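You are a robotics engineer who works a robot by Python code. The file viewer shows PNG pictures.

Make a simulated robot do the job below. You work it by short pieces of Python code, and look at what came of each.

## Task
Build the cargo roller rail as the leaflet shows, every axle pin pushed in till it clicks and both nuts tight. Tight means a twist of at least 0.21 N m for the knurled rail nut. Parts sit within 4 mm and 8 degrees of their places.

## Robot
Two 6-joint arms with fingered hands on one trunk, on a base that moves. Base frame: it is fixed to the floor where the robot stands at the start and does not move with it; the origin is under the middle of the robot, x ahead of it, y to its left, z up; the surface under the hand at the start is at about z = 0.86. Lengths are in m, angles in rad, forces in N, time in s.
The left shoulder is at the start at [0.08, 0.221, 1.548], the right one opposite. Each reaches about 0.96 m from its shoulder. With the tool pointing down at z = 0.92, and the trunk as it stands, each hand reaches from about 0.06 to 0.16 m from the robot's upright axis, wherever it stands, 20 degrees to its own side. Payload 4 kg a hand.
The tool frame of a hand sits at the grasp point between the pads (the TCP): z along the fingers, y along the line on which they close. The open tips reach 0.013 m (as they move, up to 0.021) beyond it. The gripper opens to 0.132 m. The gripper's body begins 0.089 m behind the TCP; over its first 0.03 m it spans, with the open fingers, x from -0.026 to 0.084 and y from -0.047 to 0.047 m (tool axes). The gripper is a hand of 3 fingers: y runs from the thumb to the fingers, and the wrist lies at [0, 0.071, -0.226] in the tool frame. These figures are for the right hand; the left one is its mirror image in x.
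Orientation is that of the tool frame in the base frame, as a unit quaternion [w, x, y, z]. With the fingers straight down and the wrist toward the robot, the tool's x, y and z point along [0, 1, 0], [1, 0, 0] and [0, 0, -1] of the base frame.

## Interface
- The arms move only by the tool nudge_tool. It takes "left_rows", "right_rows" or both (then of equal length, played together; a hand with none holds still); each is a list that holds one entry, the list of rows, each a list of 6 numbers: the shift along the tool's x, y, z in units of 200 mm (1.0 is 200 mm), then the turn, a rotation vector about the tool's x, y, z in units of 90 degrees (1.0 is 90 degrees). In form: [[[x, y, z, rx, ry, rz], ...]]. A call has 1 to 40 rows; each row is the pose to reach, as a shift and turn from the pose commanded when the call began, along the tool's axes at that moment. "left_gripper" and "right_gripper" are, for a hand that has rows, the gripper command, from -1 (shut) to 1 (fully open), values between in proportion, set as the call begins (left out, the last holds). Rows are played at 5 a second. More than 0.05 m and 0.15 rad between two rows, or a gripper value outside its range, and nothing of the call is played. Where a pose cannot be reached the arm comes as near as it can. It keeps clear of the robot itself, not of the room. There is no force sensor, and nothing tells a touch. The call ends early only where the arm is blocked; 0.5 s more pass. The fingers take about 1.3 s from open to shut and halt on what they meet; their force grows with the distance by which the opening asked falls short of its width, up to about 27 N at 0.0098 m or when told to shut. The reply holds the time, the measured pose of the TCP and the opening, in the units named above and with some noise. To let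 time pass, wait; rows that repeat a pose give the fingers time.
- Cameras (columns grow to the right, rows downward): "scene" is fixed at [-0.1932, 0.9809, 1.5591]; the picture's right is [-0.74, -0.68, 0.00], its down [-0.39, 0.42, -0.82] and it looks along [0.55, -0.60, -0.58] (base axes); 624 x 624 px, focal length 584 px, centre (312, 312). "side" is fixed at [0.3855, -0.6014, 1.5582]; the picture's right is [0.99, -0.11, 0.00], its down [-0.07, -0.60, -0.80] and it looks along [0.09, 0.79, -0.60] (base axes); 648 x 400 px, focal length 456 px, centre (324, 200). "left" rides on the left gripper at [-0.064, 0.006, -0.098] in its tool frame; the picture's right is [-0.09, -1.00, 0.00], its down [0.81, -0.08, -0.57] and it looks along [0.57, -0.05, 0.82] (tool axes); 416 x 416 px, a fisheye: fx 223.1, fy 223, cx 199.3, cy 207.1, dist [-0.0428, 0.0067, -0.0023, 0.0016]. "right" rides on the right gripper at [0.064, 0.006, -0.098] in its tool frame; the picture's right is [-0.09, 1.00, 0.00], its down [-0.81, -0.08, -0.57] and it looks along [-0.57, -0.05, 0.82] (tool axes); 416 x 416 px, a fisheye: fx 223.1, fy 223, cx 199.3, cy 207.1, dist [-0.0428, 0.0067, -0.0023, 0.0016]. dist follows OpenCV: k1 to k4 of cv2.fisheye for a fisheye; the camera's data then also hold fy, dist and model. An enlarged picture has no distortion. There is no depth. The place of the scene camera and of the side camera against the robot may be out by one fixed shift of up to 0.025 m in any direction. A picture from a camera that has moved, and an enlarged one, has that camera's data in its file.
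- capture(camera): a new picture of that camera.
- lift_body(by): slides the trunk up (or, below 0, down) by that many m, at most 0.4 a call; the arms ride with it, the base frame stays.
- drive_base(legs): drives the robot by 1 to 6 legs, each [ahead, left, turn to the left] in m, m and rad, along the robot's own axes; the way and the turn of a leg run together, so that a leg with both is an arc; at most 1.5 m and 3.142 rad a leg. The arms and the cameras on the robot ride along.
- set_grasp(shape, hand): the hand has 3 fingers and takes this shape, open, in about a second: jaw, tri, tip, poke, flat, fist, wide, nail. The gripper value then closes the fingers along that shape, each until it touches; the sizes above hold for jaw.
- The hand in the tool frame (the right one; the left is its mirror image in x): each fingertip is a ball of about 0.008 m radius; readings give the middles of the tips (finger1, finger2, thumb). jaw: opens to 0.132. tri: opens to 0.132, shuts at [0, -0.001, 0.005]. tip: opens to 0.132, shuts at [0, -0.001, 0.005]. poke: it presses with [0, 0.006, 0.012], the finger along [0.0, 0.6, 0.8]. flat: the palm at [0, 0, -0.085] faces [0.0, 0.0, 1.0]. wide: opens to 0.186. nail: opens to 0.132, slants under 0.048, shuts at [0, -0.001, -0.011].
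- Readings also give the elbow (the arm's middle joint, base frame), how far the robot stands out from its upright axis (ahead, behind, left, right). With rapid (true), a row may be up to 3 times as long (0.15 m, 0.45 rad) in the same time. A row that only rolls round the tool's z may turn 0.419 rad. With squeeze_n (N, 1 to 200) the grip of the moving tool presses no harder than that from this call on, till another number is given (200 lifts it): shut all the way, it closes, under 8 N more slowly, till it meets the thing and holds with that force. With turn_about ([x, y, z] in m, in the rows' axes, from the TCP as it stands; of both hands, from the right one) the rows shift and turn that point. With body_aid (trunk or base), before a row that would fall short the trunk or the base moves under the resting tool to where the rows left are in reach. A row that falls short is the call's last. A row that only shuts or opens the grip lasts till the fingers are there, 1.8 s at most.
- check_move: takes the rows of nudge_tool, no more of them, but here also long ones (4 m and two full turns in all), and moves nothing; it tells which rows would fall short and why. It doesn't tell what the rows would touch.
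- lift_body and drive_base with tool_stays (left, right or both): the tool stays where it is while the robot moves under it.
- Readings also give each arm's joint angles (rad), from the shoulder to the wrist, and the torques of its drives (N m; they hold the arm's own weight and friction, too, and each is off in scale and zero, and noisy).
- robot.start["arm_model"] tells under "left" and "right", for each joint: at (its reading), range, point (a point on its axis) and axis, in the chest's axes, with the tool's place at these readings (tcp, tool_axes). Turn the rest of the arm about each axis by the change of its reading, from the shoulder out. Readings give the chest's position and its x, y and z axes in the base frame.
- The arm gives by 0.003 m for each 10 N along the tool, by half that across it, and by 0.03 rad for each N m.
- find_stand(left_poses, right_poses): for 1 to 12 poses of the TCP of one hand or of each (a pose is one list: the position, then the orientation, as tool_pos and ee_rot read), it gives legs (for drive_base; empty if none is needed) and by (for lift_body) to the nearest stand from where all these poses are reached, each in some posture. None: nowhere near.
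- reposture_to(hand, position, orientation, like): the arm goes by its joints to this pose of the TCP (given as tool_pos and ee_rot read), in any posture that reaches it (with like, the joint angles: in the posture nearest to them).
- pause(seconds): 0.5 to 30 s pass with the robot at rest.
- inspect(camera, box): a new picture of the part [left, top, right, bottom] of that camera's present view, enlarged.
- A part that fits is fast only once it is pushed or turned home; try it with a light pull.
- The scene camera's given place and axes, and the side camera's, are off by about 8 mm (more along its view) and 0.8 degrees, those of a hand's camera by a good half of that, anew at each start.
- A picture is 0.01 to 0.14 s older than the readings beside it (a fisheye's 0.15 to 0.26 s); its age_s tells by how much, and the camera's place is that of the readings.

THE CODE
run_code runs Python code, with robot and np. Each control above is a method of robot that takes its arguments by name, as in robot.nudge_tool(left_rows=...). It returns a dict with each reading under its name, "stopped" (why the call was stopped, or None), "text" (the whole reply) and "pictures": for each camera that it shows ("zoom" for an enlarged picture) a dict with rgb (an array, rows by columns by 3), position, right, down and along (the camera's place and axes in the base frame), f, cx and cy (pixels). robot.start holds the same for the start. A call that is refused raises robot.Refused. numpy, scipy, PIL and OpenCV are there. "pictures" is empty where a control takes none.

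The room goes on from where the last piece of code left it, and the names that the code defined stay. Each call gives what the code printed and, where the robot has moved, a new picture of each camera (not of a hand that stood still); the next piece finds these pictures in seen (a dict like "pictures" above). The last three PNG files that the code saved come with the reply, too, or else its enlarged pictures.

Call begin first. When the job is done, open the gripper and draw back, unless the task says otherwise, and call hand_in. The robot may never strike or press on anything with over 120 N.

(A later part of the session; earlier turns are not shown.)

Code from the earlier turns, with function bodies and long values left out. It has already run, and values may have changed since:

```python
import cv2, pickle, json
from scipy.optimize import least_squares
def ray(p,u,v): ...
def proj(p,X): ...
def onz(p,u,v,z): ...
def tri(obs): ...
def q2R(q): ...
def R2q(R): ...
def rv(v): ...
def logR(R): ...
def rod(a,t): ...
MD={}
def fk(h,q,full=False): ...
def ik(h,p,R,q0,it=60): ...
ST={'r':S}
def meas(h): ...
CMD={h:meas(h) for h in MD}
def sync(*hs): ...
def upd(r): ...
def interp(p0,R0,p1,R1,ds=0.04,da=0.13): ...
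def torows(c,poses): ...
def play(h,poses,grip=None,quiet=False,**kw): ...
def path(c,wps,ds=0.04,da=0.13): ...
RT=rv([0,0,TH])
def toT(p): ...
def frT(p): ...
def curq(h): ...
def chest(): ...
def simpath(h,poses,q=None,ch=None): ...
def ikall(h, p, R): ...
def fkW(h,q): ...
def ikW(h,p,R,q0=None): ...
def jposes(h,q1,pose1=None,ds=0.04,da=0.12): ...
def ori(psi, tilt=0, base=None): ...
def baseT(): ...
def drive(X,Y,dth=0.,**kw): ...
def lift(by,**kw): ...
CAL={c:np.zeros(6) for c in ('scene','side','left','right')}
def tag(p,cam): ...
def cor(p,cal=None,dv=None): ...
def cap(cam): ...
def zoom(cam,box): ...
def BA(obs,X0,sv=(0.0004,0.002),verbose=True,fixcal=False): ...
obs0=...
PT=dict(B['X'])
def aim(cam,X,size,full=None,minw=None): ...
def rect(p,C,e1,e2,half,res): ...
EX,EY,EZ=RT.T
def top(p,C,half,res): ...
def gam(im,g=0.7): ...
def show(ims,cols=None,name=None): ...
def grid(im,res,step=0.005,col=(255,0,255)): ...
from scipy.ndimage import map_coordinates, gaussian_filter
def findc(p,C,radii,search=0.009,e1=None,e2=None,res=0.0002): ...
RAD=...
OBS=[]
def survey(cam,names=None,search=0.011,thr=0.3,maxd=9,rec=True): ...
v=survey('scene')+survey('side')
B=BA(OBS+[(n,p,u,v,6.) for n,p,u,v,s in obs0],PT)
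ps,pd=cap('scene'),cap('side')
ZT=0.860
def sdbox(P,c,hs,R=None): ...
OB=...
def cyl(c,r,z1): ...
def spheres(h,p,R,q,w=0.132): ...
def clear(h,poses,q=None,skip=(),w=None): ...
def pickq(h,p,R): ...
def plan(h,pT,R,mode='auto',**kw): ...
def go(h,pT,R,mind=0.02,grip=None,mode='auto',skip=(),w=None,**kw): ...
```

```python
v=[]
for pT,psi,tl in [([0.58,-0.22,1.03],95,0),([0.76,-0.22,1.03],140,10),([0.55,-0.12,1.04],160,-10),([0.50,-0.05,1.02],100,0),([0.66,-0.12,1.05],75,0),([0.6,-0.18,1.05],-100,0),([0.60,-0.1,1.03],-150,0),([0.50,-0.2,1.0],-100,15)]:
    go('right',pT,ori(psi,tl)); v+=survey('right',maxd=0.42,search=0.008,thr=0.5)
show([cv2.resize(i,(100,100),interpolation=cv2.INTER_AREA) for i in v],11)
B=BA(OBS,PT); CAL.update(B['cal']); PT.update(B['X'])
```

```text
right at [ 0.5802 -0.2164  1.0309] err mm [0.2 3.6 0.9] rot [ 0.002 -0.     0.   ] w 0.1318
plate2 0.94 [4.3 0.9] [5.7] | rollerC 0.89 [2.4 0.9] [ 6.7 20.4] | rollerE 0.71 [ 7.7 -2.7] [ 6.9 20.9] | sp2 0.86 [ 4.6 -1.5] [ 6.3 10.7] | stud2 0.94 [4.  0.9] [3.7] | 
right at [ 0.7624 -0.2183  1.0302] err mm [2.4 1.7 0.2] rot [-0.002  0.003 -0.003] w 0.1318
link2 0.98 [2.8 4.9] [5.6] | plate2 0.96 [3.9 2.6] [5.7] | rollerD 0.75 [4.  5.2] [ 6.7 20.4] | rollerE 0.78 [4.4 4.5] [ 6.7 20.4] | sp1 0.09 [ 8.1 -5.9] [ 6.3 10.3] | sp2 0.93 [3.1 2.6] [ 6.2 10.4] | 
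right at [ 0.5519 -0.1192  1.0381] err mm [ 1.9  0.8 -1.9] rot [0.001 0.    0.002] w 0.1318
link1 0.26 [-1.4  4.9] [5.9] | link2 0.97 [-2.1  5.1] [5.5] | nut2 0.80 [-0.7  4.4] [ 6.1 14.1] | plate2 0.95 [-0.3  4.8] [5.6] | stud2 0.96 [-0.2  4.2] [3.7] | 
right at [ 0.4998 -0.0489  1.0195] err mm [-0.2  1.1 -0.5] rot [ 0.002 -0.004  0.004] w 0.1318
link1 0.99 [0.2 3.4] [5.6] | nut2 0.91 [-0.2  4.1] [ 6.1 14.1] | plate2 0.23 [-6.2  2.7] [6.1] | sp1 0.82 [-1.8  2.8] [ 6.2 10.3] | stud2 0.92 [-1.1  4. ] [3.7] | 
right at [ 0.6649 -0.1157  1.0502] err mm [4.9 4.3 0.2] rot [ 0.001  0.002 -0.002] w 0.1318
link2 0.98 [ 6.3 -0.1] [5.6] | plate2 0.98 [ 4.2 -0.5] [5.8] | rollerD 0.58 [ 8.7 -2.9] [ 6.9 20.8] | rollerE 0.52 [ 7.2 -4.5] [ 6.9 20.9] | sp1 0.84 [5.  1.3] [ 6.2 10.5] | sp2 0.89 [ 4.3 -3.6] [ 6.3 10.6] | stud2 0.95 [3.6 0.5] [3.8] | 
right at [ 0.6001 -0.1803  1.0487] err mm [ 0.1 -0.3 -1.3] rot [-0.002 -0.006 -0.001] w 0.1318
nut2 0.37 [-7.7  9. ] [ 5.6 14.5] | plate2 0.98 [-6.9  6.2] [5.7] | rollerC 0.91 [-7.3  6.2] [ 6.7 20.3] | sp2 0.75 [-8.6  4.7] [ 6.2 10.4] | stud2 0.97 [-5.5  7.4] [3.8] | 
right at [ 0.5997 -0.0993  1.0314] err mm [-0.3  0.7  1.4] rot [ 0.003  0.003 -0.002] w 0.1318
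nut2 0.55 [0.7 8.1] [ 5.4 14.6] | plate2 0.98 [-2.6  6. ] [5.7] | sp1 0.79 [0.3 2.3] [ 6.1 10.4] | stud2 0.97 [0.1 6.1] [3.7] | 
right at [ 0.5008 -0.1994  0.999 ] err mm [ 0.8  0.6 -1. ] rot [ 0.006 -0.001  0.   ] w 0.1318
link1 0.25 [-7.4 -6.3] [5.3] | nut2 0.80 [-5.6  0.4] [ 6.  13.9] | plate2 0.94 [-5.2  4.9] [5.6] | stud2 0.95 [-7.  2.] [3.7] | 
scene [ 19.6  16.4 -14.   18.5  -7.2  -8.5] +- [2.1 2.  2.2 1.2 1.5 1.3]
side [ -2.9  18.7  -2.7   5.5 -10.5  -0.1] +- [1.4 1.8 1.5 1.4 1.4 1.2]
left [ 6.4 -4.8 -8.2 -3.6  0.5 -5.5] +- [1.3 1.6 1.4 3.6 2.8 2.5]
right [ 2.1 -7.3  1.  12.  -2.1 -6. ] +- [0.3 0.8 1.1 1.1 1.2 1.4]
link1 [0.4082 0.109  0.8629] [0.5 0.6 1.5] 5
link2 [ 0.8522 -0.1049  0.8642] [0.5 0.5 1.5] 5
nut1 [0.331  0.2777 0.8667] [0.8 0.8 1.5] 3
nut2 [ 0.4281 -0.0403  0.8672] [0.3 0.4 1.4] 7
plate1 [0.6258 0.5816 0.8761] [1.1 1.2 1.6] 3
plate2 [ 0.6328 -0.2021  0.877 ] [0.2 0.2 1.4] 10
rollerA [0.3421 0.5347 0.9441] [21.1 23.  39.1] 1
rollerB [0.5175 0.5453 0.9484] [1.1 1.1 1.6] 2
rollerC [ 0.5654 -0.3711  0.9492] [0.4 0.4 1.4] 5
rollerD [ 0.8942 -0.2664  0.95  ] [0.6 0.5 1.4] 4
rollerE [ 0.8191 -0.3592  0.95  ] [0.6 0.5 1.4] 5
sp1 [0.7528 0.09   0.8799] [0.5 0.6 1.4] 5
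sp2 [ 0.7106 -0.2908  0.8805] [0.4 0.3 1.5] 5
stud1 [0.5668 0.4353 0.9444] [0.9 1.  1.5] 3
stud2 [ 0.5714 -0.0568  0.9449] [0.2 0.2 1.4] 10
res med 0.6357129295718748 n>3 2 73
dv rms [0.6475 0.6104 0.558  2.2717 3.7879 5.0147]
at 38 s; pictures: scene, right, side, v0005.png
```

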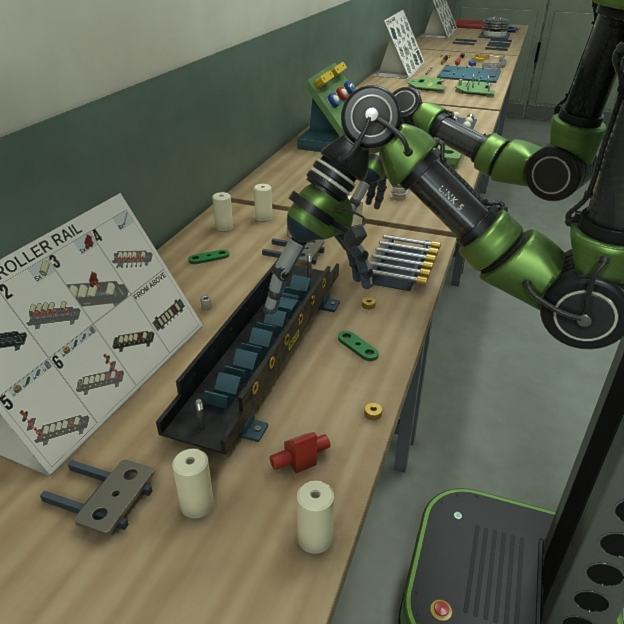

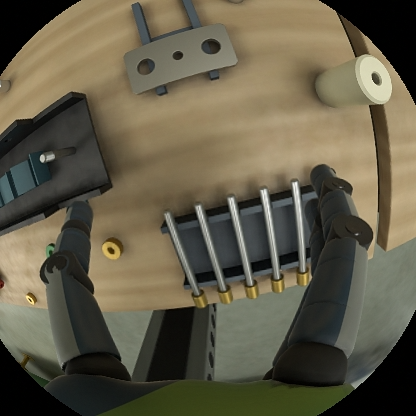

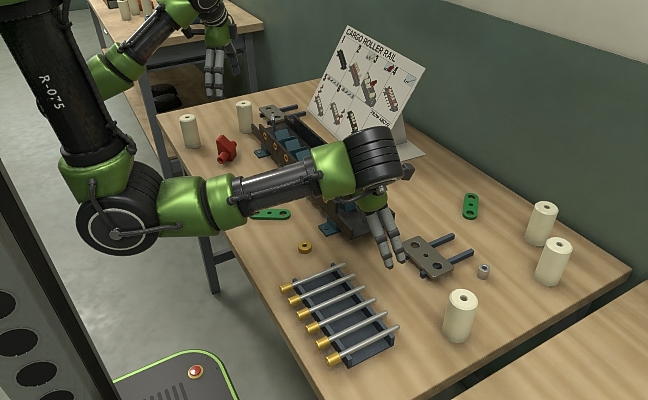

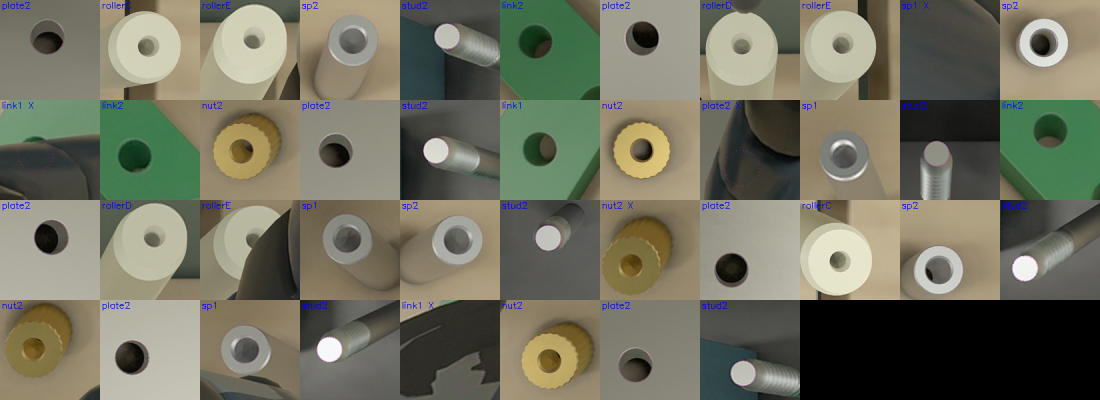

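```python
go('right',[0.45,-0.25,1.12],ori(130))
v=[]
for pT,psi,tl in [([0.42,0.50,1.06],-100,0),([0.56,0.55,1.06],-90,0),([0.50,0.42,1.04],-160,-10),([0.42,0.25,1.0],-100,0),([0.56,0.05,1.04],-110,0),([0.50,0.30,1.04],100,0),([0.50,0.50,1.06],110,0),([0.52,0.15,1.03],150,10)]:
    try: go('left',pT,ori(psi,tl))
    except RuntimeError: continue
    v+=survey('left',maxd=0.42,search=0.012,thr=0.6)
show([cv2.resize(i,(100,100),interpolation=cv2.INTER_AREA) for i in v],11)
B=BA(OBS,PT); CAL.update(B['cal']); PT.update(B['X'])
for k,d in B['dv'].items(): print(k[0],(d*1000).round(1))
```

```text
right at [ 0.4506 -0.2497  1.1197] err mm [ 0.6  0.3 -0.3] rot [ 0.004 -0.001  0.   ] w 0.1318
left at [0.4191 0.4978 1.0577] err mm [-0.9 -2.2 -2.3] rot [-0.001  0.002  0.002] w 0.1319
nut1 0.87 [0. 1.] [ 6.  14.3] | plate1 0.89 [-0.3  1.4] [5.5] | rollerA 0.70 [-2.   3.6] [ 6.9 21. ] | rollerB 0.81 [-0.6  0.8] [ 6.8 20.7] | stud1 0.91 [-0.3  0.8] [3.8] | 
left at [0.5599 0.5526 1.0583] err mm [-0.1  2.6 -1.7] rot [ 0.     0.002 -0.001] w 0.1319
plate1 0.95 [-1.   2.5] [5.6] | rollerB 0.86 [-1.3  2. ] [ 6.8 20.5] | stud1 0.98 [-1.   2.5] [3.8] | 
NOT MOVED no ik
left at [0.4191 0.2535 1.0027] err mm [-0.9  3.5  2.7] rot [ 0.002 -0.001  0.001] w 0.1319
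link1 0.99 [-4.   3.5] [5.6] | nut1 0.92 [-2.7  2.5] [ 6.1 14.2] | nut2 0.78 [-4.6  5.2] [ 6.1 14.2] | stud1 0.42 [-6.4 -4.1] [3.9] | 
left at [0.5573 0.0504 1.0383] err mm [-2.7  0.4 -1.7] rot [-0.001  0.003 -0.   ] w 0.1319
nut2 0.91 [-2.9  2.3] [ 6.1 14.3] | plate2 0.29 [ 3.5 -7.4] [6.1] | sp1 0.87 [-3.  1.] [ 6.3 10.6] | stud2 0.94 [-3.7  2. ] [3.8] | 
left at [0.5029 0.3013 1.0384] err mm [ 2.9  1.3 -1.6] rot [-0.    -0.002 -0.002] w 0.1319
link1 0.49 [ 5.7 -4.6] [5.5] | nut1 0.75 [ 5.7 -4.4] [ 5.4 14.6] | rollerA 0.86 [-0.   2.4] [ 6.8 21. ] | stud1 0.99 [ 5.3 -4.5] [3.9] | 
left at [0.5029 0.5038 1.0584] err mm [ 2.9  3.8 -1.6] rot [-0.004 -0.002  0.001] w 0.1319
plate1 0.96 [ 6.2 -4.6] [5.6] | rollerA 0.67 [ 1.5 -2. ] [ 6.9 21.1] | rollerB 0.92 [ 7.2 -4.5] [ 6.7 20.5] | stud1 0.98 [ 7.2 -4. ] [3.8] | 
left at [0.5191 0.1537 1.0292] err mm [-0.9  3.7 -0.8] rot [-0.003  0.     0.003] w 0.1319
link1 0.98 [ 6.6 -4.1] [5.7] | nut1 0.72 [ 6.7 -4.8] [ 5.3 14.6] | nut2 0.78 [ 7.2 -4.9] [ 6.2 14.4] | sp1 0.88 [ 7.2 -1.4] [ 6.3 10.6] | stud2 0.96 [ 7.9 -4.2] [3.9] | 
scene [ 16.9  11.3 -12.4  16.7  -5.1  -8.6] +- [0.8 1.3 1.1 0.7 0.7 0.8]
side [-3.9 17.6 -0.8  5.7 -8.7  0.9] +- [0.9 1.4 1.  0.9 0.8 0.8]
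left [ 3.3  0.2 -8.2  0.2 -1.7 -4. ] +- [0.3 0.8 1.1 1.1 1.2 1. ]
right [ 2.  -6.5 -0.2 12.  -3.1 -4.8] +- [0.3 0.7 1.1 1.  1.  0.9]
link1 [0.409  0.1074 0.8654] [0.2 0.2 1.3] 7
link2 [ 0.8515 -0.1059  0.8663] [0.3 0.3 1.3] 5
nut1 [0.3324 0.2756 0.8691] [0.2 0.3 1.3] 7
nut2 [ 0.4287 -0.0411  0.8697] [0.2 0.2 1.3] 10
plate1 [0.6275 0.5789 0.8784] [0.3 0.3 1.3] 6
plate2 [ 0.6325 -0.2024  0.8793] [0.2 0.2 1.3] 10
rollerA [0.343  0.5351 0.9505] [0.3 0.3 1.3] 4
rollerB [0.5195 0.5426 0.9507] [0.3 0.3 1.3] 5
rollerC [ 0.565  -0.3708  0.9513] [0.3 0.3 1.3] 5
rollerD [ 0.8932 -0.267   0.9518] [0.4 0.3 1.3] 4
rollerE [ 0.8181 -0.3593  0.9519] [0.4 0.3 1.3] 5
sp1 [0.7527 0.0885 0.8822] [0.2 0.2 1.3] 7
sp2 [ 0.71   -0.291   0.8827] [0.3 0.3 1.3] 5
stud1 [0.5686 0.4326 0.9464] [0.3 0.2 1.3] 7
stud2 [ 0.5714 -0.0576  0.9471] [0.2 0.2 1.2] 12
res med 0.7041151973379699 n>3 3 99
dv rms [0.6862 0.8221 0.4574 2.5408 3.3066 4.4894]
left [-0.5  0.4 -0.1  0.4  1.2 -1.2]
left [-0.1  1.2 -0.3  3.5 -0.8  2.1]
left [ 1.  -0.   0.3 -1.1 -3.6  4.3]
left [ 0.1 -1.3 -0.  -3.   0.5 -1.4]
left [-0.7 -0.2  0.1  0.3  0.2 -0.9]
left [ 0.3 -0.4  0.2 -2.1  1.  -0.5]
left [-1.2  1.2  0.1  4.1  3.7 -5.9]
left [ 0.6  1.2 -0.2  2.6 -0.4  4.3]
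right [-0.3  1.2  0.3  5.2 -1.   1.5]
right [ 1.3 -1.2  0.5 -1.2 -5.6  0.4]
right [-0.3 -0.7 -0.3 -2.7  4.8  2.8]
right [ 0.2  0.6 -0.3  1.6 -2.6 -3.3]
right [ 0.2  0.2  0.   1.4  3.8 -7. ]
right [-0.7 -0.4 -1.3 -1.4  4.6 -1.1]
right [-1.  -0.5  0.7  0.9  2.3 10.8]
right [ 1.1 -1.1 -0.4 -4.  -7.3  4.1]
right [ 0.  -0.1  0.7  0.3  0.4 -7.6]
at 64 s; pictures: scene, right, left, side, v0006.png
```

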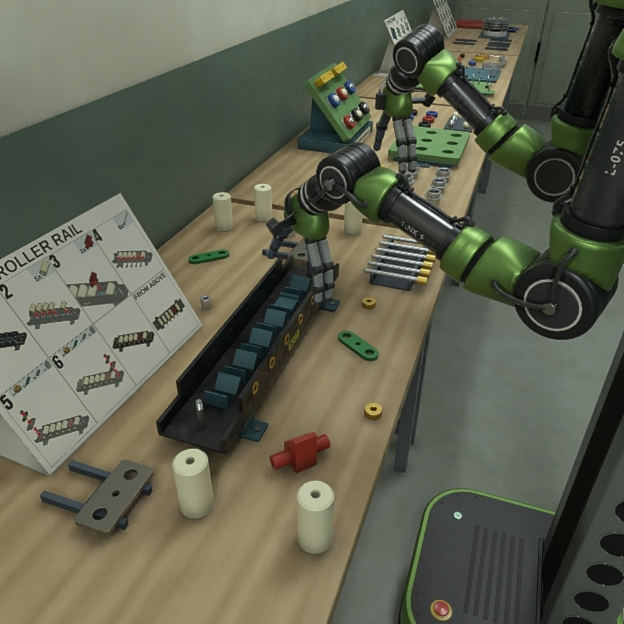

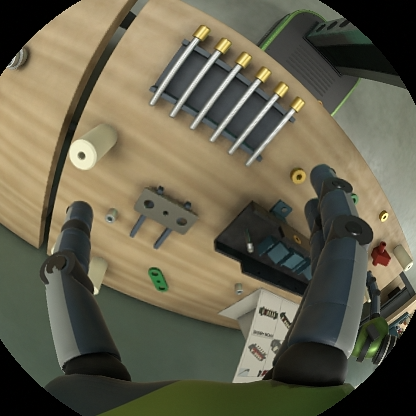

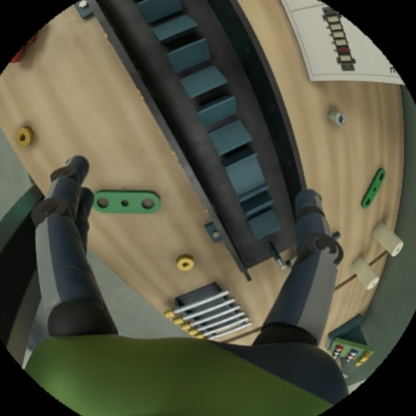

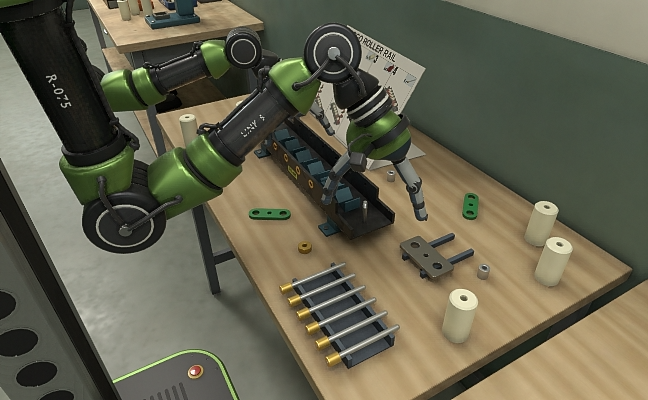

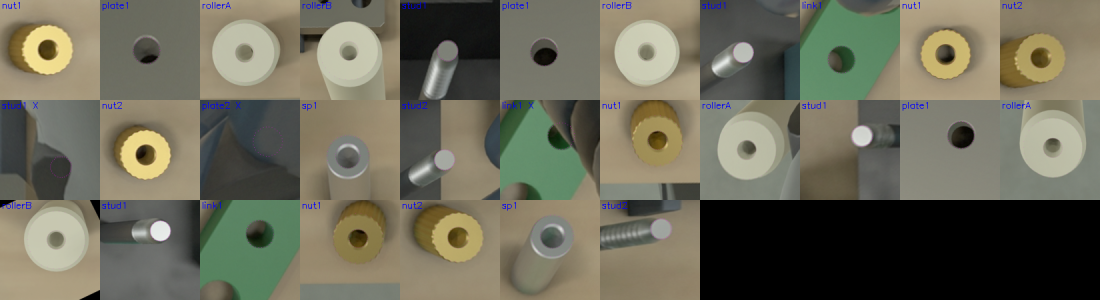

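```python
B=BA(OBS,PT,sv=(0.002,0.006),verbose=True)
rows={'left':[],'right':[]}
vv={o[1]['vid']:o[1] for o in OBS if o[1]['cam'] in MD}
for k,d in B['dv'].items():
    p=vv[k]; h=p['cam']; o=[q for q in ikW(h,*p['tcp']) if q[4]<0]
    q=o[0]; c,A=chest(); pp,RR,js,as_=fk(h,q,True)
    J=np.r_[A@np.cross(as_,pp-js).T,A@as_.T]
    Rt=p['tcp'][1]; M=np.zeros((6,6)); M[:3,:3]=Rt; M[3:,3:]=Rt
    rows[h].append((J,M,d,q)); print(h,toT(p['tcp'][0]).round(2),q.round(2),(np.r_[RT.T@d[:3],RT.T@d[3:]]*1000).round(1),sum(o[1]['vid']==k for o in OBS))
W=np.array([1/.0004]*3+[1/.002]*3)
for h in rows:
    A=np.concatenate([W[:,None]*np.c_[J,M,np.eye(6)] for J,M,d,q in rows[h]]); b=np.concatenate([W*d for J,M,d,q in rows[h]])
    x=np.linalg.lstsq(np.r_[A,np.eye(18)/0.005],np.r_[b,np.zeros(18)],rcond=None)[0]
    print(h,(x*1000).round(1),b.std(),(A@x-b).std())
```

```text
scene [16.7 12.2 -9.3 16.9 -5.1 -8.2] +- [2.  2.8 2.6 1.7 1.7 1.8]
side [-2.5 18.1  0.   5.7 -9.7  2.5] +- [2.  2.8 2.4 1.8 1.8 1.8]
left [ 3.5 -0.2 -7.  -0.1 -2.3 -3.1] +- [0.9 1.6 2.2 2.5 2.5 2.5]
right [ 1.8 -6.4  0.9 12.4 -2.6 -2.6] +- [0.8 1.5 2.2 2.2 2.4 2.4]
link1 [0.4095 0.1076 0.8648] [0.7 0.7 2.5] 7
link2 [ 0.8515 -0.1061  0.8652] [1.  0.9 2.6] 5
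nut1 [0.3329 0.276  0.8688] [0.8 0.8 2.6] 7
nut2 [ 0.4291 -0.0409  0.869 ] [0.7 0.7 2.5] 10
plate1 [0.6273 0.578  0.8781] [1.1 1.1 2.7] 6
plate2 [ 0.6327 -0.2024  0.8782] [0.8 0.8 2.6] 10
rollerA [0.3436 0.5347 0.9501] [1.1 1.1 2.6] 4
rollerB [0.5194 0.542  0.9503] [1.  1.  2.6] 5
rollerC [ 0.5652 -0.3708  0.9502] [1.  1.  2.6] 5
rollerD [ 0.8931 -0.2672  0.9506] [1.1 1.  2.6] 4
rollerE [ 0.8181 -0.3594  0.9505] [1.1 1.1 2.7] 5
sp1 [0.7527 0.0883 0.8814] [0.7 0.7 2.6] 7
sp2 [ 0.7101 -0.2909  0.8814] [1.  0.9 2.6] 5
stud1 [0.5683 0.4324 0.9462] [0.8 0.9 2.6] 7
stud2 [ 0.5717 -0.0577  0.9461] [0.6 0.6 2.5] 12
res med 0.20163863531320073 n>3 0 99
dv rms [0.8329 1.4225 0.7257 1.6041 3.9227 6.1221]
left [0.42 0.5  1.06] [ 0.36 -0.02  2.03 -0.59 -1.6  -2.25] [-0.3  0.4 -0.3 -0.9 -0.5 -1.1] 5
left [0.41 0.33 1.12] [-0.1  -0.1   2.32 -0.57 -1.74 -2.41] [ 0.6  2.8 -0.6 -1.7 -3.   1.7] 5
left [0.42 0.25 1.  ] [-0.35 -0.07  1.91 -0.73 -1.89 -1.62] [ 1.3 -0.5  1.4 -0.6 -1.3  5. ] 3
left [0.56 0.55 1.06] [ 0.35  0.4   1.48 -0.65 -1.59 -2.04] [-0.6 -2.4  0.  -0.1  2.  -1.8] 3
left [0.5  0.5  1.06] [ 0.58  0.31  1.61  0.76 -1.99  1.63] [-0.9 -0.1  0.2  0.3 -1.7 -0.8] 4
left [0.5  0.3  1.04] [ 0.16  0.13  1.79  0.73 -1.83  1.81] [ 0.2 -0.4  0.4 -0.6  1.  -0.4] 3
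left [0.52 0.15 1.03] [-0.32 -0.03  1.91  0.11 -1.03  2.89] [-0.1  2.   0.5  5.6  3.2 -6.3] 5
left [0.56 0.05 1.04] [-0.61  0.5   1.25 -0.71 -1.88 -1.49] [ 1.1  1.  -0.2  1.5 -0.5  4.7] 3
right [ 0.42 -0.17  1.12] [-0.08 -0.1   2.32 -0.56 -1.74 -2.42] [ 0.2  2.8  0.5 -1.  -2.2 -0.6] 5
right [ 0.5  -0.05  1.02] [-0.37  0.17  1.69 -0.73 -1.91 -1.61] [ 0.7 -2.   0.2 -1.2 -3.8  1.8] 4
right [ 0.58 -0.22  1.03] [ 0.02  0.32  1.51 -0.7  -1.71 -1.82] [-0.9 -1.3 -0.4  2.   6.   5.9] 5
right [ 0.55 -0.12  1.04] [-0.09  0.21  1.71 -0.27 -1.46 -2.75] [ 0.3  0.7 -0.5 -2.3 -4.5 -3.9] 4
right [ 0.5 -0.2  1. ] [ 0.36 -0.01  1.81  0.78 -1.67  1.43] [ -0.2  -0.1   0.5   3.3   4.5 -13.9] 3
right [ 0.66 -0.12  1.05] [-0.14  0.69  0.96 -0.67 -1.9  -1.3 ] [-1.4  0.2 -1.9 -0.9  3.4 -0.1] 7
right [ 0.6  -0.1   1.03] [-0.    0.23  1.64  0.34 -1.26  2.63] [-0.7 -0.8  0.7  3.7  0.8 13.3] 4
right [ 0.6  -0.18  1.05] [ 0.22  0.4   1.45  0.72 -1.8   1.72] [ 0.9 -1.7 -0.8 -5.5 -7.3  6.8] 4
right [ 0.76 -0.22  1.03] [ 0.06  0.62  0.99 -0.5  -0.92 -2.29] [ 0.  -0.5  0.5 -0.   3.2 -8.6] 5
left [ 1.6 -3.   1.7 -1.7 -2.6 -1.   0.   0.2 -2.6 -0.5  0.8  2.1  2.1  0.3 -1.7  0.7 -3.3  0.4] 2.0479099316372538 1.7851496359719359
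right [ 4.9 -2.9  1.5  2.5  1.4 -0.4 -0.   0.3  0.2  0.1  0.3 -0.2  0.3  1.8  1.  -1.9 -1.2  3.5] 2.6270992669196906 2.510072865108793
at 64 s; pictures: none, as the robot has not moved
```

```python
CAL.update(B['cal']); PT.update(B['X'])
def pause(s=0.5): return upd(robot.pause(seconds=s))
def locate(h,names,search=0.005,pr=True):
    # true pose of the hand from known round features -> dv (world shift, rotvec about TCP)
    full=cap(h); ob=[]
    for n in names:
        z=aim(h,PT[n],0.07,full)
        if z is None: continue
        f=findc(z,PT[n],RAD[n[:3]],search)
        if f and f['score']>0.6: ob.append((n,z,f['uv']))
    def fn(d): return np.r_[np.concatenate([(proj(cor(z,None,d),PT[n])-uv)/0.4 for n,z,uv in ob]),d/([.002]*3+[.008]*3)]
    d=least_squares(fn,np.zeros(6),x_scale=1e-3).x
    if pr: print(len(ob),'dv',(np.r_[RT.T@d[:3],RT.T@d[3:]]*1000).round(1),'meas',toT(meas(h)[0]),(RT.T@logR(meas(h)[1]@CMD[h][1].T)*1000).round(0),'rms %.2f'%fn(d)[:-6].std())
    return d
go('left',[0.42,0.36,1.12],ori(-130))
nm=['plate2','rollerC','sp2','stud2','rollerE']
P=np.array([0.58,-0.22,1.03])
go('right',P,ori(95)); locate('right',nm); pause(); locate('right',nm); pause(1); locate('right',nm)
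for dP,dpsi in (([0,0.04,0],0),([0,-0.04,0],0),([0,0,0],-12),([0,0,0],12),([0,0,0.04],0)):
    go('right',P+dP,ori(95+dpsi),quiet=True); go('right',P,ori(95),quiet=True); pause(); print(dP,dpsi,end=' '); locate('right',nm)
```

```text
left at [0.4214 0.3602 1.1183] err mm [ 1.4  0.2 -1.7] rot [ 0.001 -0.003 -0.   ] w 0.1319
right at [ 0.5776 -0.2166  1.0305] err mm [-2.4  3.4  0.5] rot [0.001 0.004 0.   ] w 0.1318
5 dv [ 0.3 -1.5  0.1  0.2  1.6  5. ] meas [ 0.5776 -0.2166  1.0305] [1. 4. 0.] rms 0.43
5 dv [ 0.2 -1.3  0.4 -0.2 -1.  -2.3] meas [ 0.578  -0.2168  1.0307] [0. 2. 2.] rms 0.37
5 dv [ 1.1 -1.4 -0.   0.3 -0.3 -1.6] meas [ 0.5775 -0.2169  1.031 ] [0. 2. 2.] rms 0.33
[0, 0.04, 0] 0 5 dv [ 1.8 -0.1 -0.   1.7 -2.7 -1.1] meas [ 0.5796 -0.2195  1.0262] [0. 2. 2.] rms 0.34
[0, -0.04, 0] 0 5 dv [ 1.2 -1.4  0.4  1.6 -1.3 -2.7] meas [ 0.58   -0.2183  1.0295] [-2.  2.  0.] rms 0.12
[0, 0, 0] -12 5 dv [ 1.5 -1.  -0.1  1.4 -3.4 -1.5] meas [ 0.5796 -0.2204  1.0304] [ 2. -0. -4.] rms 0.20
[0, 0, 0] 12 5 dv [ 1.2 -1.2  0.4  0.4 -2.5 -0.8] meas [ 0.5794 -0.219   1.0287] [-4. -1.  2.] rms 0.33
[0, 0, 0.04] 0 5 dv [ 0.3 -2.6  0.8 -0.  -2.8 -2.4] meas [ 0.5791 -0.2174  1.0304] [-4.  1.  2.] rms 0.35
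at 88 s; pictures: scene, right, left, side, 282_zoom.png, 283_zoom.png, 284_zoom.png
```

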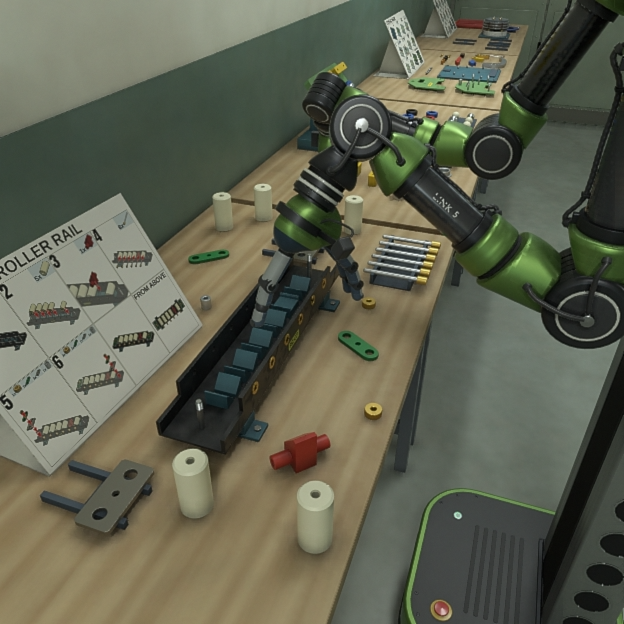

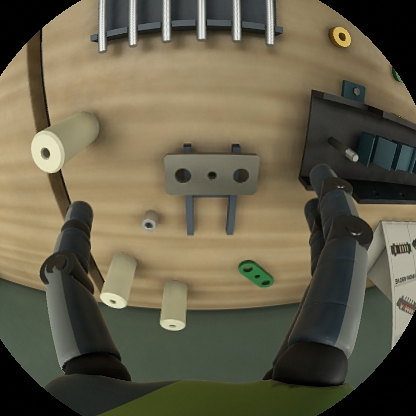

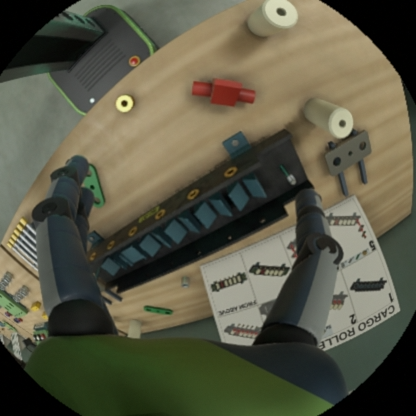

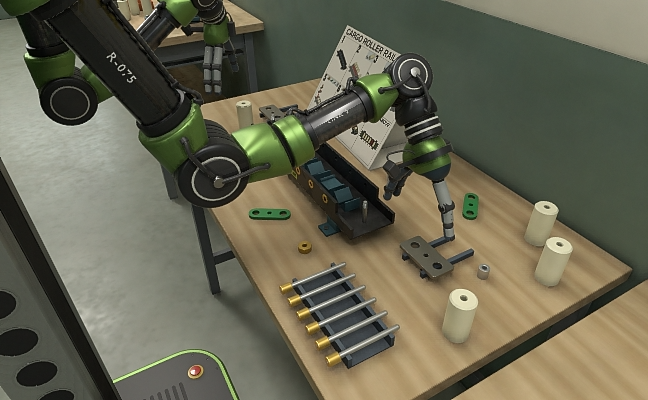

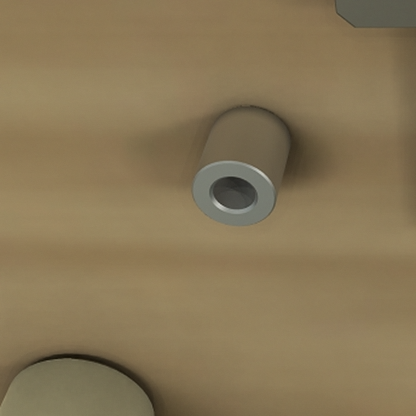

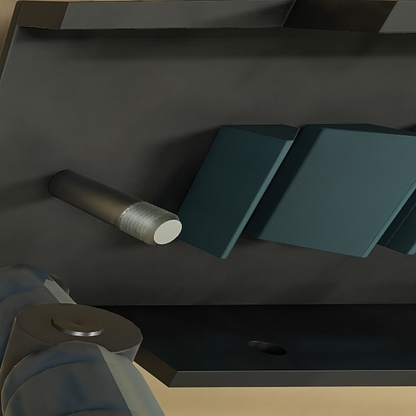

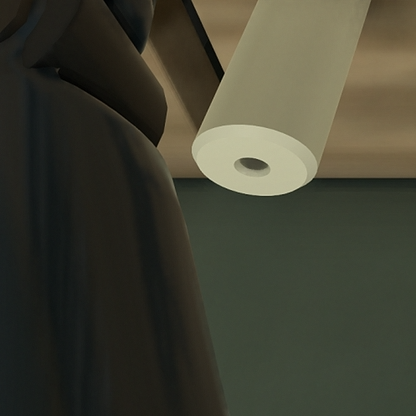

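```python
OLD=[o for o in OBS if o[1]['cam'] in MD]; OBS=[o for o in OBS if o[1]['cam'] not in MD]
KEEP={}
for pT,psi,tl in [([0.58,-0.22,1.03],95,0),([0.70,-0.25,1.04],140,-15),([0.50,-0.22,1.0],100,45),([0.50,-0.05,1.02],100,0),([0.52,0.1,1.03],110,0),([0.56,-0.2,1.02],-100,0),([0.60,-0.1,1.03],-150,0),([0.62,-0.2,1.0],-100,50),([0.66,-0.15,1.0],-110,70)]:
    try: go('right',pT,ori(psi,tl),quiet=True)
    except RuntimeError: continue
    pause(1); survey('right',maxd=0.40,search=0.005,thr=0.7)
B=BA(OBS,PT,sv=(0.0007,0.002))
```

```text
plate2 0.93 [-1.4  2.9] [5.6] | rollerC 0.89 [-0.6  3.5] [ 6.7 20.3] | rollerE 0.81 [-3.1  4.5] [ 6.7 20.3] | sp2 0.84 [-1.7  3.5] [ 6.2 10.6] | stud2 0.95 [-1.4  2. ] [3.8] | 
link2 0.98 [-2.6  0.4] [5.6] | plate2 0.97 [-2.4 -0.1] [5.8] | rollerD 0.11 [ 3.9 -0.4] [ 6.5 20.3] | rollerE 0.80 [-1.9  0.2] [ 6.7 20.5] | sp2 0.95 [-2.1 -0. ] [ 6.3 10.5] | stud2 0.26 [-2.6 -1.4] [3.7] | 
plate2 0.84 [4.1 2.2] [5.9] | 
link1 0.98 [-1.3  0.8] [5.7] | nut2 0.91 [-1.3  0.6] [ 6.2 14.3] | plate2 0.21 [-2.7 -1.3] [5.9] | stud2 0.94 [-1.4  0.6] [3.8] | 
link1 0.98 [0.7 0.9] [5.7] | sp1 0.86 [0.4 1.4] [ 6.2 10.5] | stud2 0.92 [1.3 0.8] [3.8] | 
NOT MOVED {'d': (0.01, 'rail', 14, 2), 'e': 0.0, 'marg': 0.08, 'jump': 0.11, 'q': array([ 0.28,  0.29,  1.52,  0.72, -1.82,  1.65])}
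nut2 0.58 [ 1.9 -1. ] [ 5.4 14.7] | plate2 0.99 [0.9 0.2] [5.8] | sp1 0.77 [-0.4 -1. ] [ 6.2 10.4] | stud2 0.98 [ 1.  -0.6] [3.8] | 
link2 0.98 [ 4.3 -0.8] [5.6] | plate2 0.96 [ 3.2 -0.9] [5.8] | rollerD 0.48 [ 6.2 -1.7] [ 6.7 20.7] | rollerE 0.62 [ 5.8 -3.1] [ 6.8 20.9] | sp2 0.87 [ 3.8 -1.8] [ 6.3 10.6] | stud2 0.08 [-5.4 -3.5] [3.7] | 
link2 0.92 [5.6 0.4] [5.6] | plate2 0.65 [ 3.6 -0.5] [5.7] | sp1 0.19 [2.8 4.5] [ 6.9 10.3] | sp2 0.56 [ 5.1 -2.4] [ 6.4 10.6] | 
scene [11.6  8.7 -8.  16.5 -1.8 -7.3] +- [2.6 2.5 3.1 1.7 1.9 1.8]
side [-3.4 14.1  1.7  5.5 -8.4  5.4] +- [2.  1.9 2.3 1.7 1.8 1.9]
left [-0.  0. -0.  0.  0. -0.] +- [4. 4. 4. 7. 7. 7.]
right [ 1.8 -3.9 -1.1 11.6 -6.   1.2] +- [0.5 0.6 0.8 1.7 1.7 1.9]
link1 [0.4111 0.1085 0.8688] [0.8 0.7 1. ] 4
link2 [ 0.851  -0.106   0.8687] [0.6 0.6 0.8] 5
nut1 [0.3352 0.2767 0.8731] [1.1 1.1 1.2] 2
nut2 [ 0.4301 -0.0397  0.873 ] [0.6 0.6 0.9] 3
plate1 [0.6295 0.5769 0.8821] [1.4 1.6 1.3] 2
plate2 [ 0.6325 -0.2013  0.8818] [0.5 0.4 0.7] 7
rollerA [0.3472 0.5332 0.9522] [20.9 23.1 39.2] 1
rollerB [0.5225 0.5406 0.9531] [29.2 17.1 36.8] 1
rollerC [ 0.5649 -0.3691  0.9537] [0.7 0.7 0.8] 3
rollerD [ 0.892  -0.2669  0.9536] [0.9 0.7 0.8] 2
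rollerE [ 0.817  -0.3586  0.9537] [0.9 0.7 0.8] 4
sp1 [0.7531 0.088  0.8849] [0.6 0.7 0.8] 4
sp2 [ 0.7094 -0.2899  0.8849] [0.6 0.5 0.8] 4
stud1 [0.5703 0.4319 0.9499] [1.1 1.3 1.1] 2
stud2 [ 0.5723 -0.0571  0.9497] [0.4 0.4 0.7] 6
res med 0.16783166386628923 n>3 0 50
dv rms [0.3688 0.6607 0.3947 0.5945 0.5869 0.6347]
at 118 s; pictures: scene, right, side, 341_zoom.png, 342_zoom.png, 343_zoom.png
```

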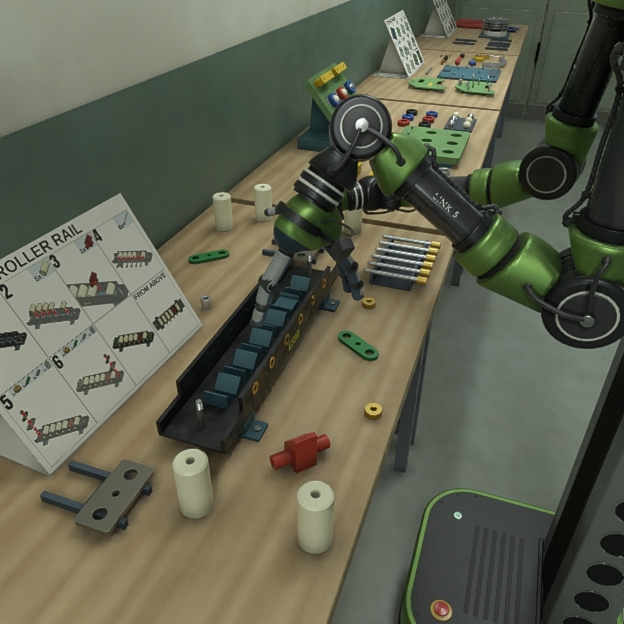

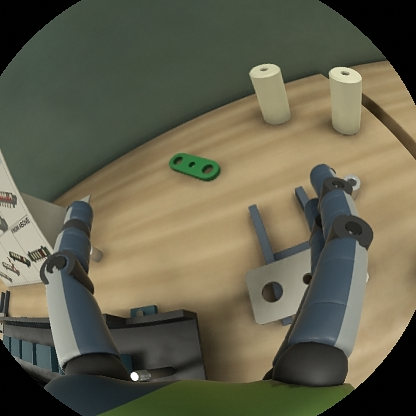

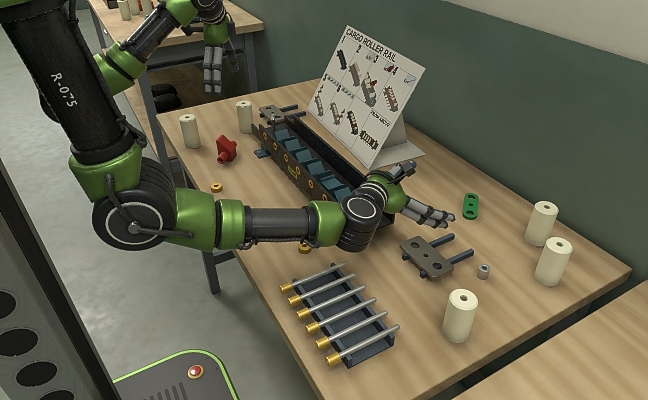

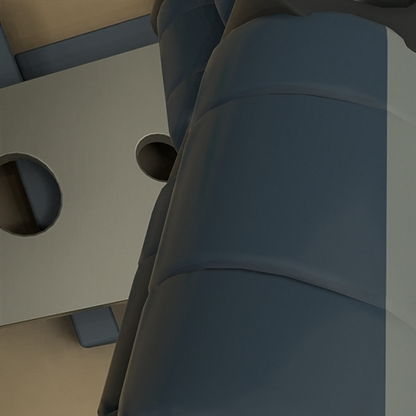

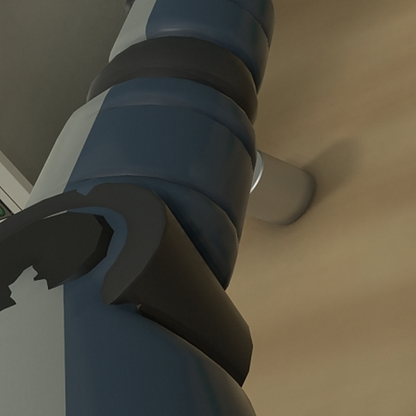

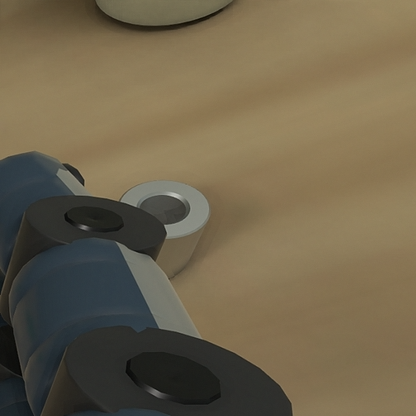

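```python
CAL['right']=B['cal']['right']; CAL['scene']=B['cal']['scene']; CAL['side']=B['cal']['side']
for n in PT:
    if n not in('rollerA','rollerB'): PT[n]=B['X'][n]
    else: PT[n]=PT[n]+[0.002,0,0.0035]
go('right',[0.55,-0.2,1.10],ori(-120,30),quiet=True)
go('right',[0.45,-0.28,1.12],ori(-130),quiet=True)
for pT,psi,tl in [([0.42,0.50,1.06],-100,0),([0.56,0.55,1.06],-90,0),([0.42,0.28,1.0],-100,0),([0.56,0.05,1.04],-110,0),([0.52,0.25,1.05],-160,-10),([0.55,0.2,1.12],-120,10),([0.55,0.2,1.12],120,10),([0.52,0.45,1.06],110,0),([0.50,0.15,1.03],120,10),([0.52,0.2,1.02],100,55),([0.56,0.45,1.03],100,60)]:
    try: go('left',pT,ori(psi,tl),quiet=True,mind=0.03)
    except RuntimeError: continue
    if pT[2]>1.1: continue
    pause(1); survey('left',maxd=0.40,search=0.006,thr=0.7)
B=BA(OBS,PT,sv=(0.0007,0.002)); show(cap('left'))
```

```text
nut1 0.87 [-2.8  3.9] [ 6.  14.1] | rollerA 0.77 [-1.9  2. ] [ 6.6 20.1] | rollerB 0.81 [-5.5  1.6] [ 6.6 20.1] | stud1 0.56 [-6.9  3.5] [3.7] | 
plate1 0.90 [-4.9  0.7] [5.5] | rollerB 0.71 [-2.6  1.4] [ 6.6 20. ] | stud1 0.97 [-4.   3.5] [3.7] | 
link1 0.99 [-2.8  2.7] [5.5] | nut1 0.92 [-2.3  0.5] [ 6.  14.1] | stud1 0.13 [ 1.7 -6.2] [3.9] | 
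nut2 0.92 [-0.3  1.4] [ 6.  14.1] | sp1 0.82 [-4.6  0.9] [ 6.1 10.3] | stud2 0.94 [-2.2  2.7] [3.7] | 
link1 0.99 [-1.5  2.9] [5.6] | nut1 0.84 [-1.1  1.3] [ 5.8 14.1] | 
rollerA 0.47 [2.9 1.3] [ 6.5 20.1] | rollerB 0.81 [-0.2  1. ] [ 6.6 20.1] | stud1 0.95 [-1.6  2.8] [3.7] | 
link1 0.99 [0.8 0.8] [5.6] | nut1 0.12 [-1.9  0.6] [ 5.7 14.2] | nut2 0.86 [1.2 2.2] [ 6.  14.1] | stud2 0.95 [-0.1  3.6] [3.8] | 
NOT MOVED {'d': (0.029, 'rail', 6, 0), 'e': 0.0, 'marg': 0.58, 'jump': 0.29, 'q': array([-0.13, -0.33,  1.89,  1.01, -0.69,  0.98])}
plate1 0.59 [-0.6 -1.5] [5.5] | rollerB 0.12 [-5.1  2.1] [ 6.6 20.8] | stud1 0.95 [0.4 0.1] [3.8] | 
scene [ 15.   11.3 -10.4  18.1  -4.   -8.7] +- [1.2 1.3 1.3 1.  1.  1.4]
side [ -2.5  13.8  -0.8   4.6 -10.    3.1] +- [1.5 1.5 1.1 1.3 1.3 1.2]
left [ 2.6  2.1 -9.2  0.  -0.1 -1.9] +- [0.6 0.6 0.6 1.9 2.  1.5]
right [ 1.7 -4.  -1.6 11.7 -5.2 -1.2] +- [0.5 0.5 0.6 1.5 1.5 1.3]
link1 [0.4098 0.1084 0.8682] [0.3 0.3 0.7] 7
link2 [ 0.8512 -0.1055  0.8686] [0.5 0.4 0.6] 5
nut1 [0.3333 0.2768 0.8722] [0.4 0.4 0.8] 5
nut2 [ 0.4293 -0.0401  0.8725] [0.4 0.3 0.6] 5
plate1 [0.6274 0.5783 0.881 ] [0.5 0.5 0.8] 3
plate2 [ 0.6325 -0.2016  0.8817] [0.4 0.3 0.6] 7
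rollerA [0.3441 0.5353 0.953 ] [0.5 0.4 0.9] 2
rollerB [0.5198 0.5425 0.953 ] [0.4 0.4 0.8] 4
rollerC [ 0.5652 -0.3699  0.9539] [0.5 0.5 0.7] 3
rollerD [ 0.8927 -0.2666  0.9539] [0.6 0.5 0.7] 2
rollerE [ 0.8177 -0.3586  0.954 ] [0.6 0.5 0.7] 4
sp1 [0.7525 0.0887 0.8845] [0.4 0.3 0.6] 5
sp2 [ 0.7098 -0.2902  0.885 ] [0.5 0.4 0.6] 4
stud1 [0.5684 0.433  0.9491] [0.4 0.3 0.7] 5
stud2 [ 0.5717 -0.0571  0.9495] [0.3 0.3 0.6] 8
res med 0.19839166604153688 n>3 0 69
dv rms [0.4621 0.5546 0.3513 0.5514 0.6009 0.513 ]
at 155 s; pictures: scene, right, left, side, v0007.png
```

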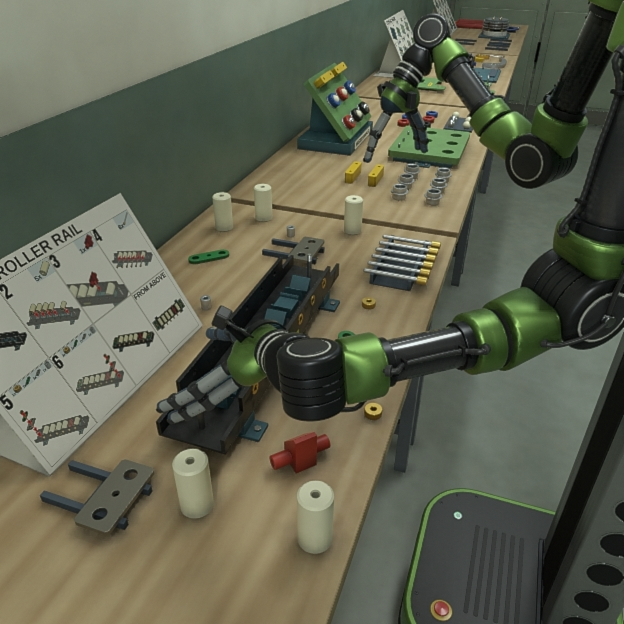

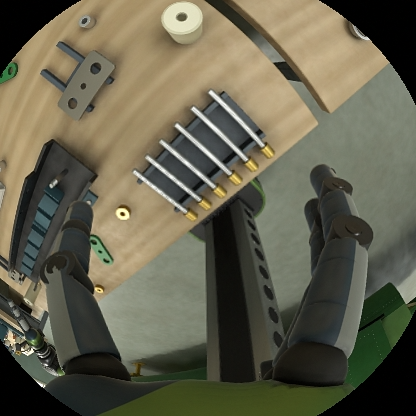

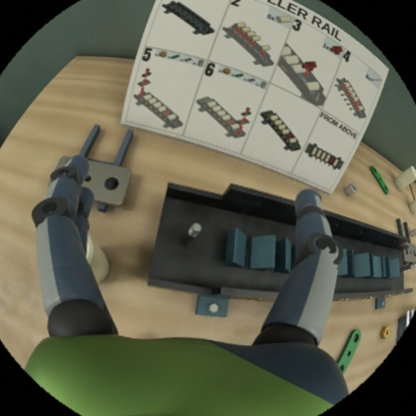

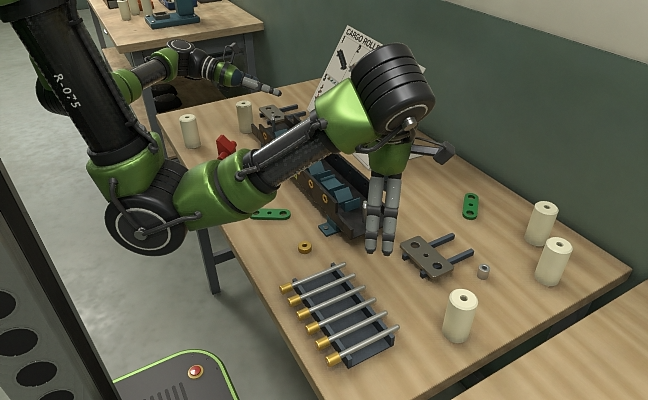

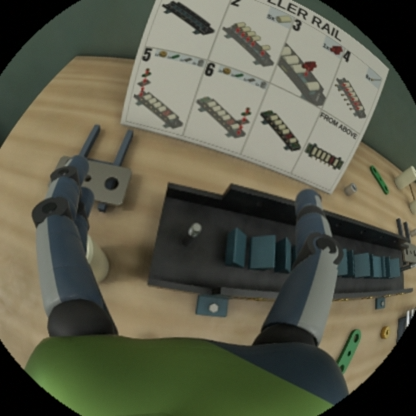

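```python
CAL.update(B['cal']); PT.update(B['X'])
d=PT['stud1']-PT['stud2']; TH=np.arctan2(d[1],d[0])-np.pi/2; RT=rv([0,0,TH]); EX,EY,EZ=RT.T; print(np.degrees(TH))
for n in PT: print(n,toT(PT[n]))
pickle.dump((CAL,PT,TH),open('cal.pkl','wb'))
show([zoom('left',[262,20,342,110]),zoom('left',[255,105,355,190])])
show([zoom('left',[125,40,205,135]),zoom('left',[185,55,270,145])])
```

```text
23.39500326262136
link1 [0.4105 0.1056 0.8682]
link2 [ 0.8505 -0.1114  0.8686]
nut1 [0.3352 0.2745 0.8722]
nut2 [ 0.429  -0.0431  0.8725]
plate1 [0.6314 0.574  0.881 ]
plate2 [ 0.6311 -0.206   0.8817]
rollerA [0.3478 0.5329 0.953 ]
rollerB [0.5235 0.5389 0.953 ]
rollerC [ 0.5626 -0.3738  0.9539]
rollerD [ 0.8908 -0.2727  0.9539]
rollerE [ 0.8152 -0.3642  0.954 ]
sp1 [0.7531 0.0835 0.8845]
sp2 [ 0.7078 -0.2951  0.885 ]
stud1 [0.5713 0.4291 0.9491]
stud2 [ 0.5713 -0.061   0.9495]
at 155 s; pictures: v0008.png, v0009.png
```

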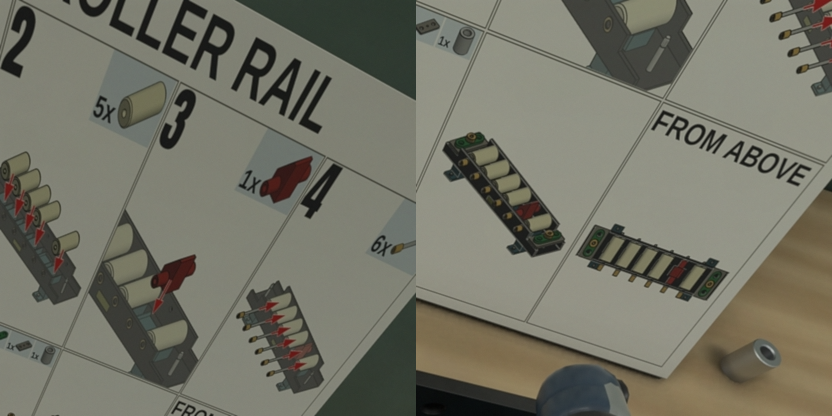

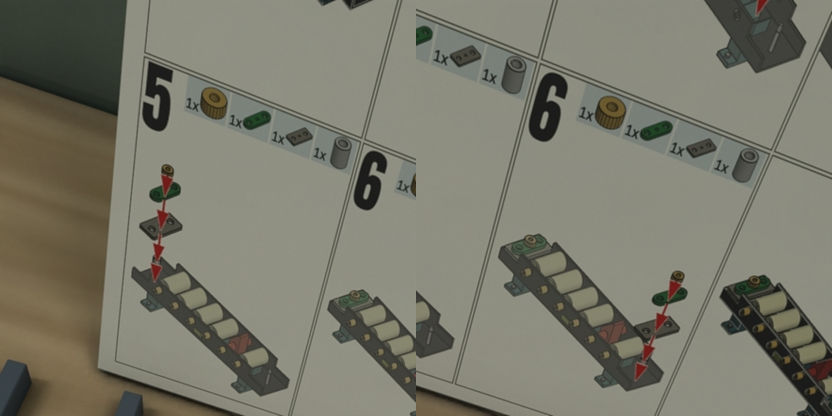

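```python
ps,pd,pl=cap('scene'),cap('side'),cap('left')
br=tri([(ps,202,325),(pd,371,171)])[0]; tr=tri([(ps,121,194),(pd,425,68)])[0]; bl=onz(ps,50,473,br[2])
e1=(br-bl)/np.linalg.norm(br-bl); e2=br-tr; e2-=e1*(e1@e2); e2/=np.linalg.norm(e2); print(toT(br),toT(tr),toT(bl))
Wd=np.linalg.norm(br-bl);Hh=np.linalg.norm(br-tr)
def panel(a,b,half,res):
    C=bl+e1*Wd*a-e2*Hh*b; z=aim('scene',C,0.16,ps); return gam(rect(z,C,e1,e2,half,res))
show([panel(0.62,0.64,0.065,0.00022),panel(0.75,0.2,(0.1,0.05),0.0003)])
show([panel(0.13,0.2,0.06,0.00024),panel(0.38,0.2,0.06,0.00024)])
```

```text
[0.7307 0.1451 0.861 ] [0.8737 0.1408 1.1244] [0.7592 0.5636 0.861 ]
at 155 s; pictures: v0010.png, v0011.png
```

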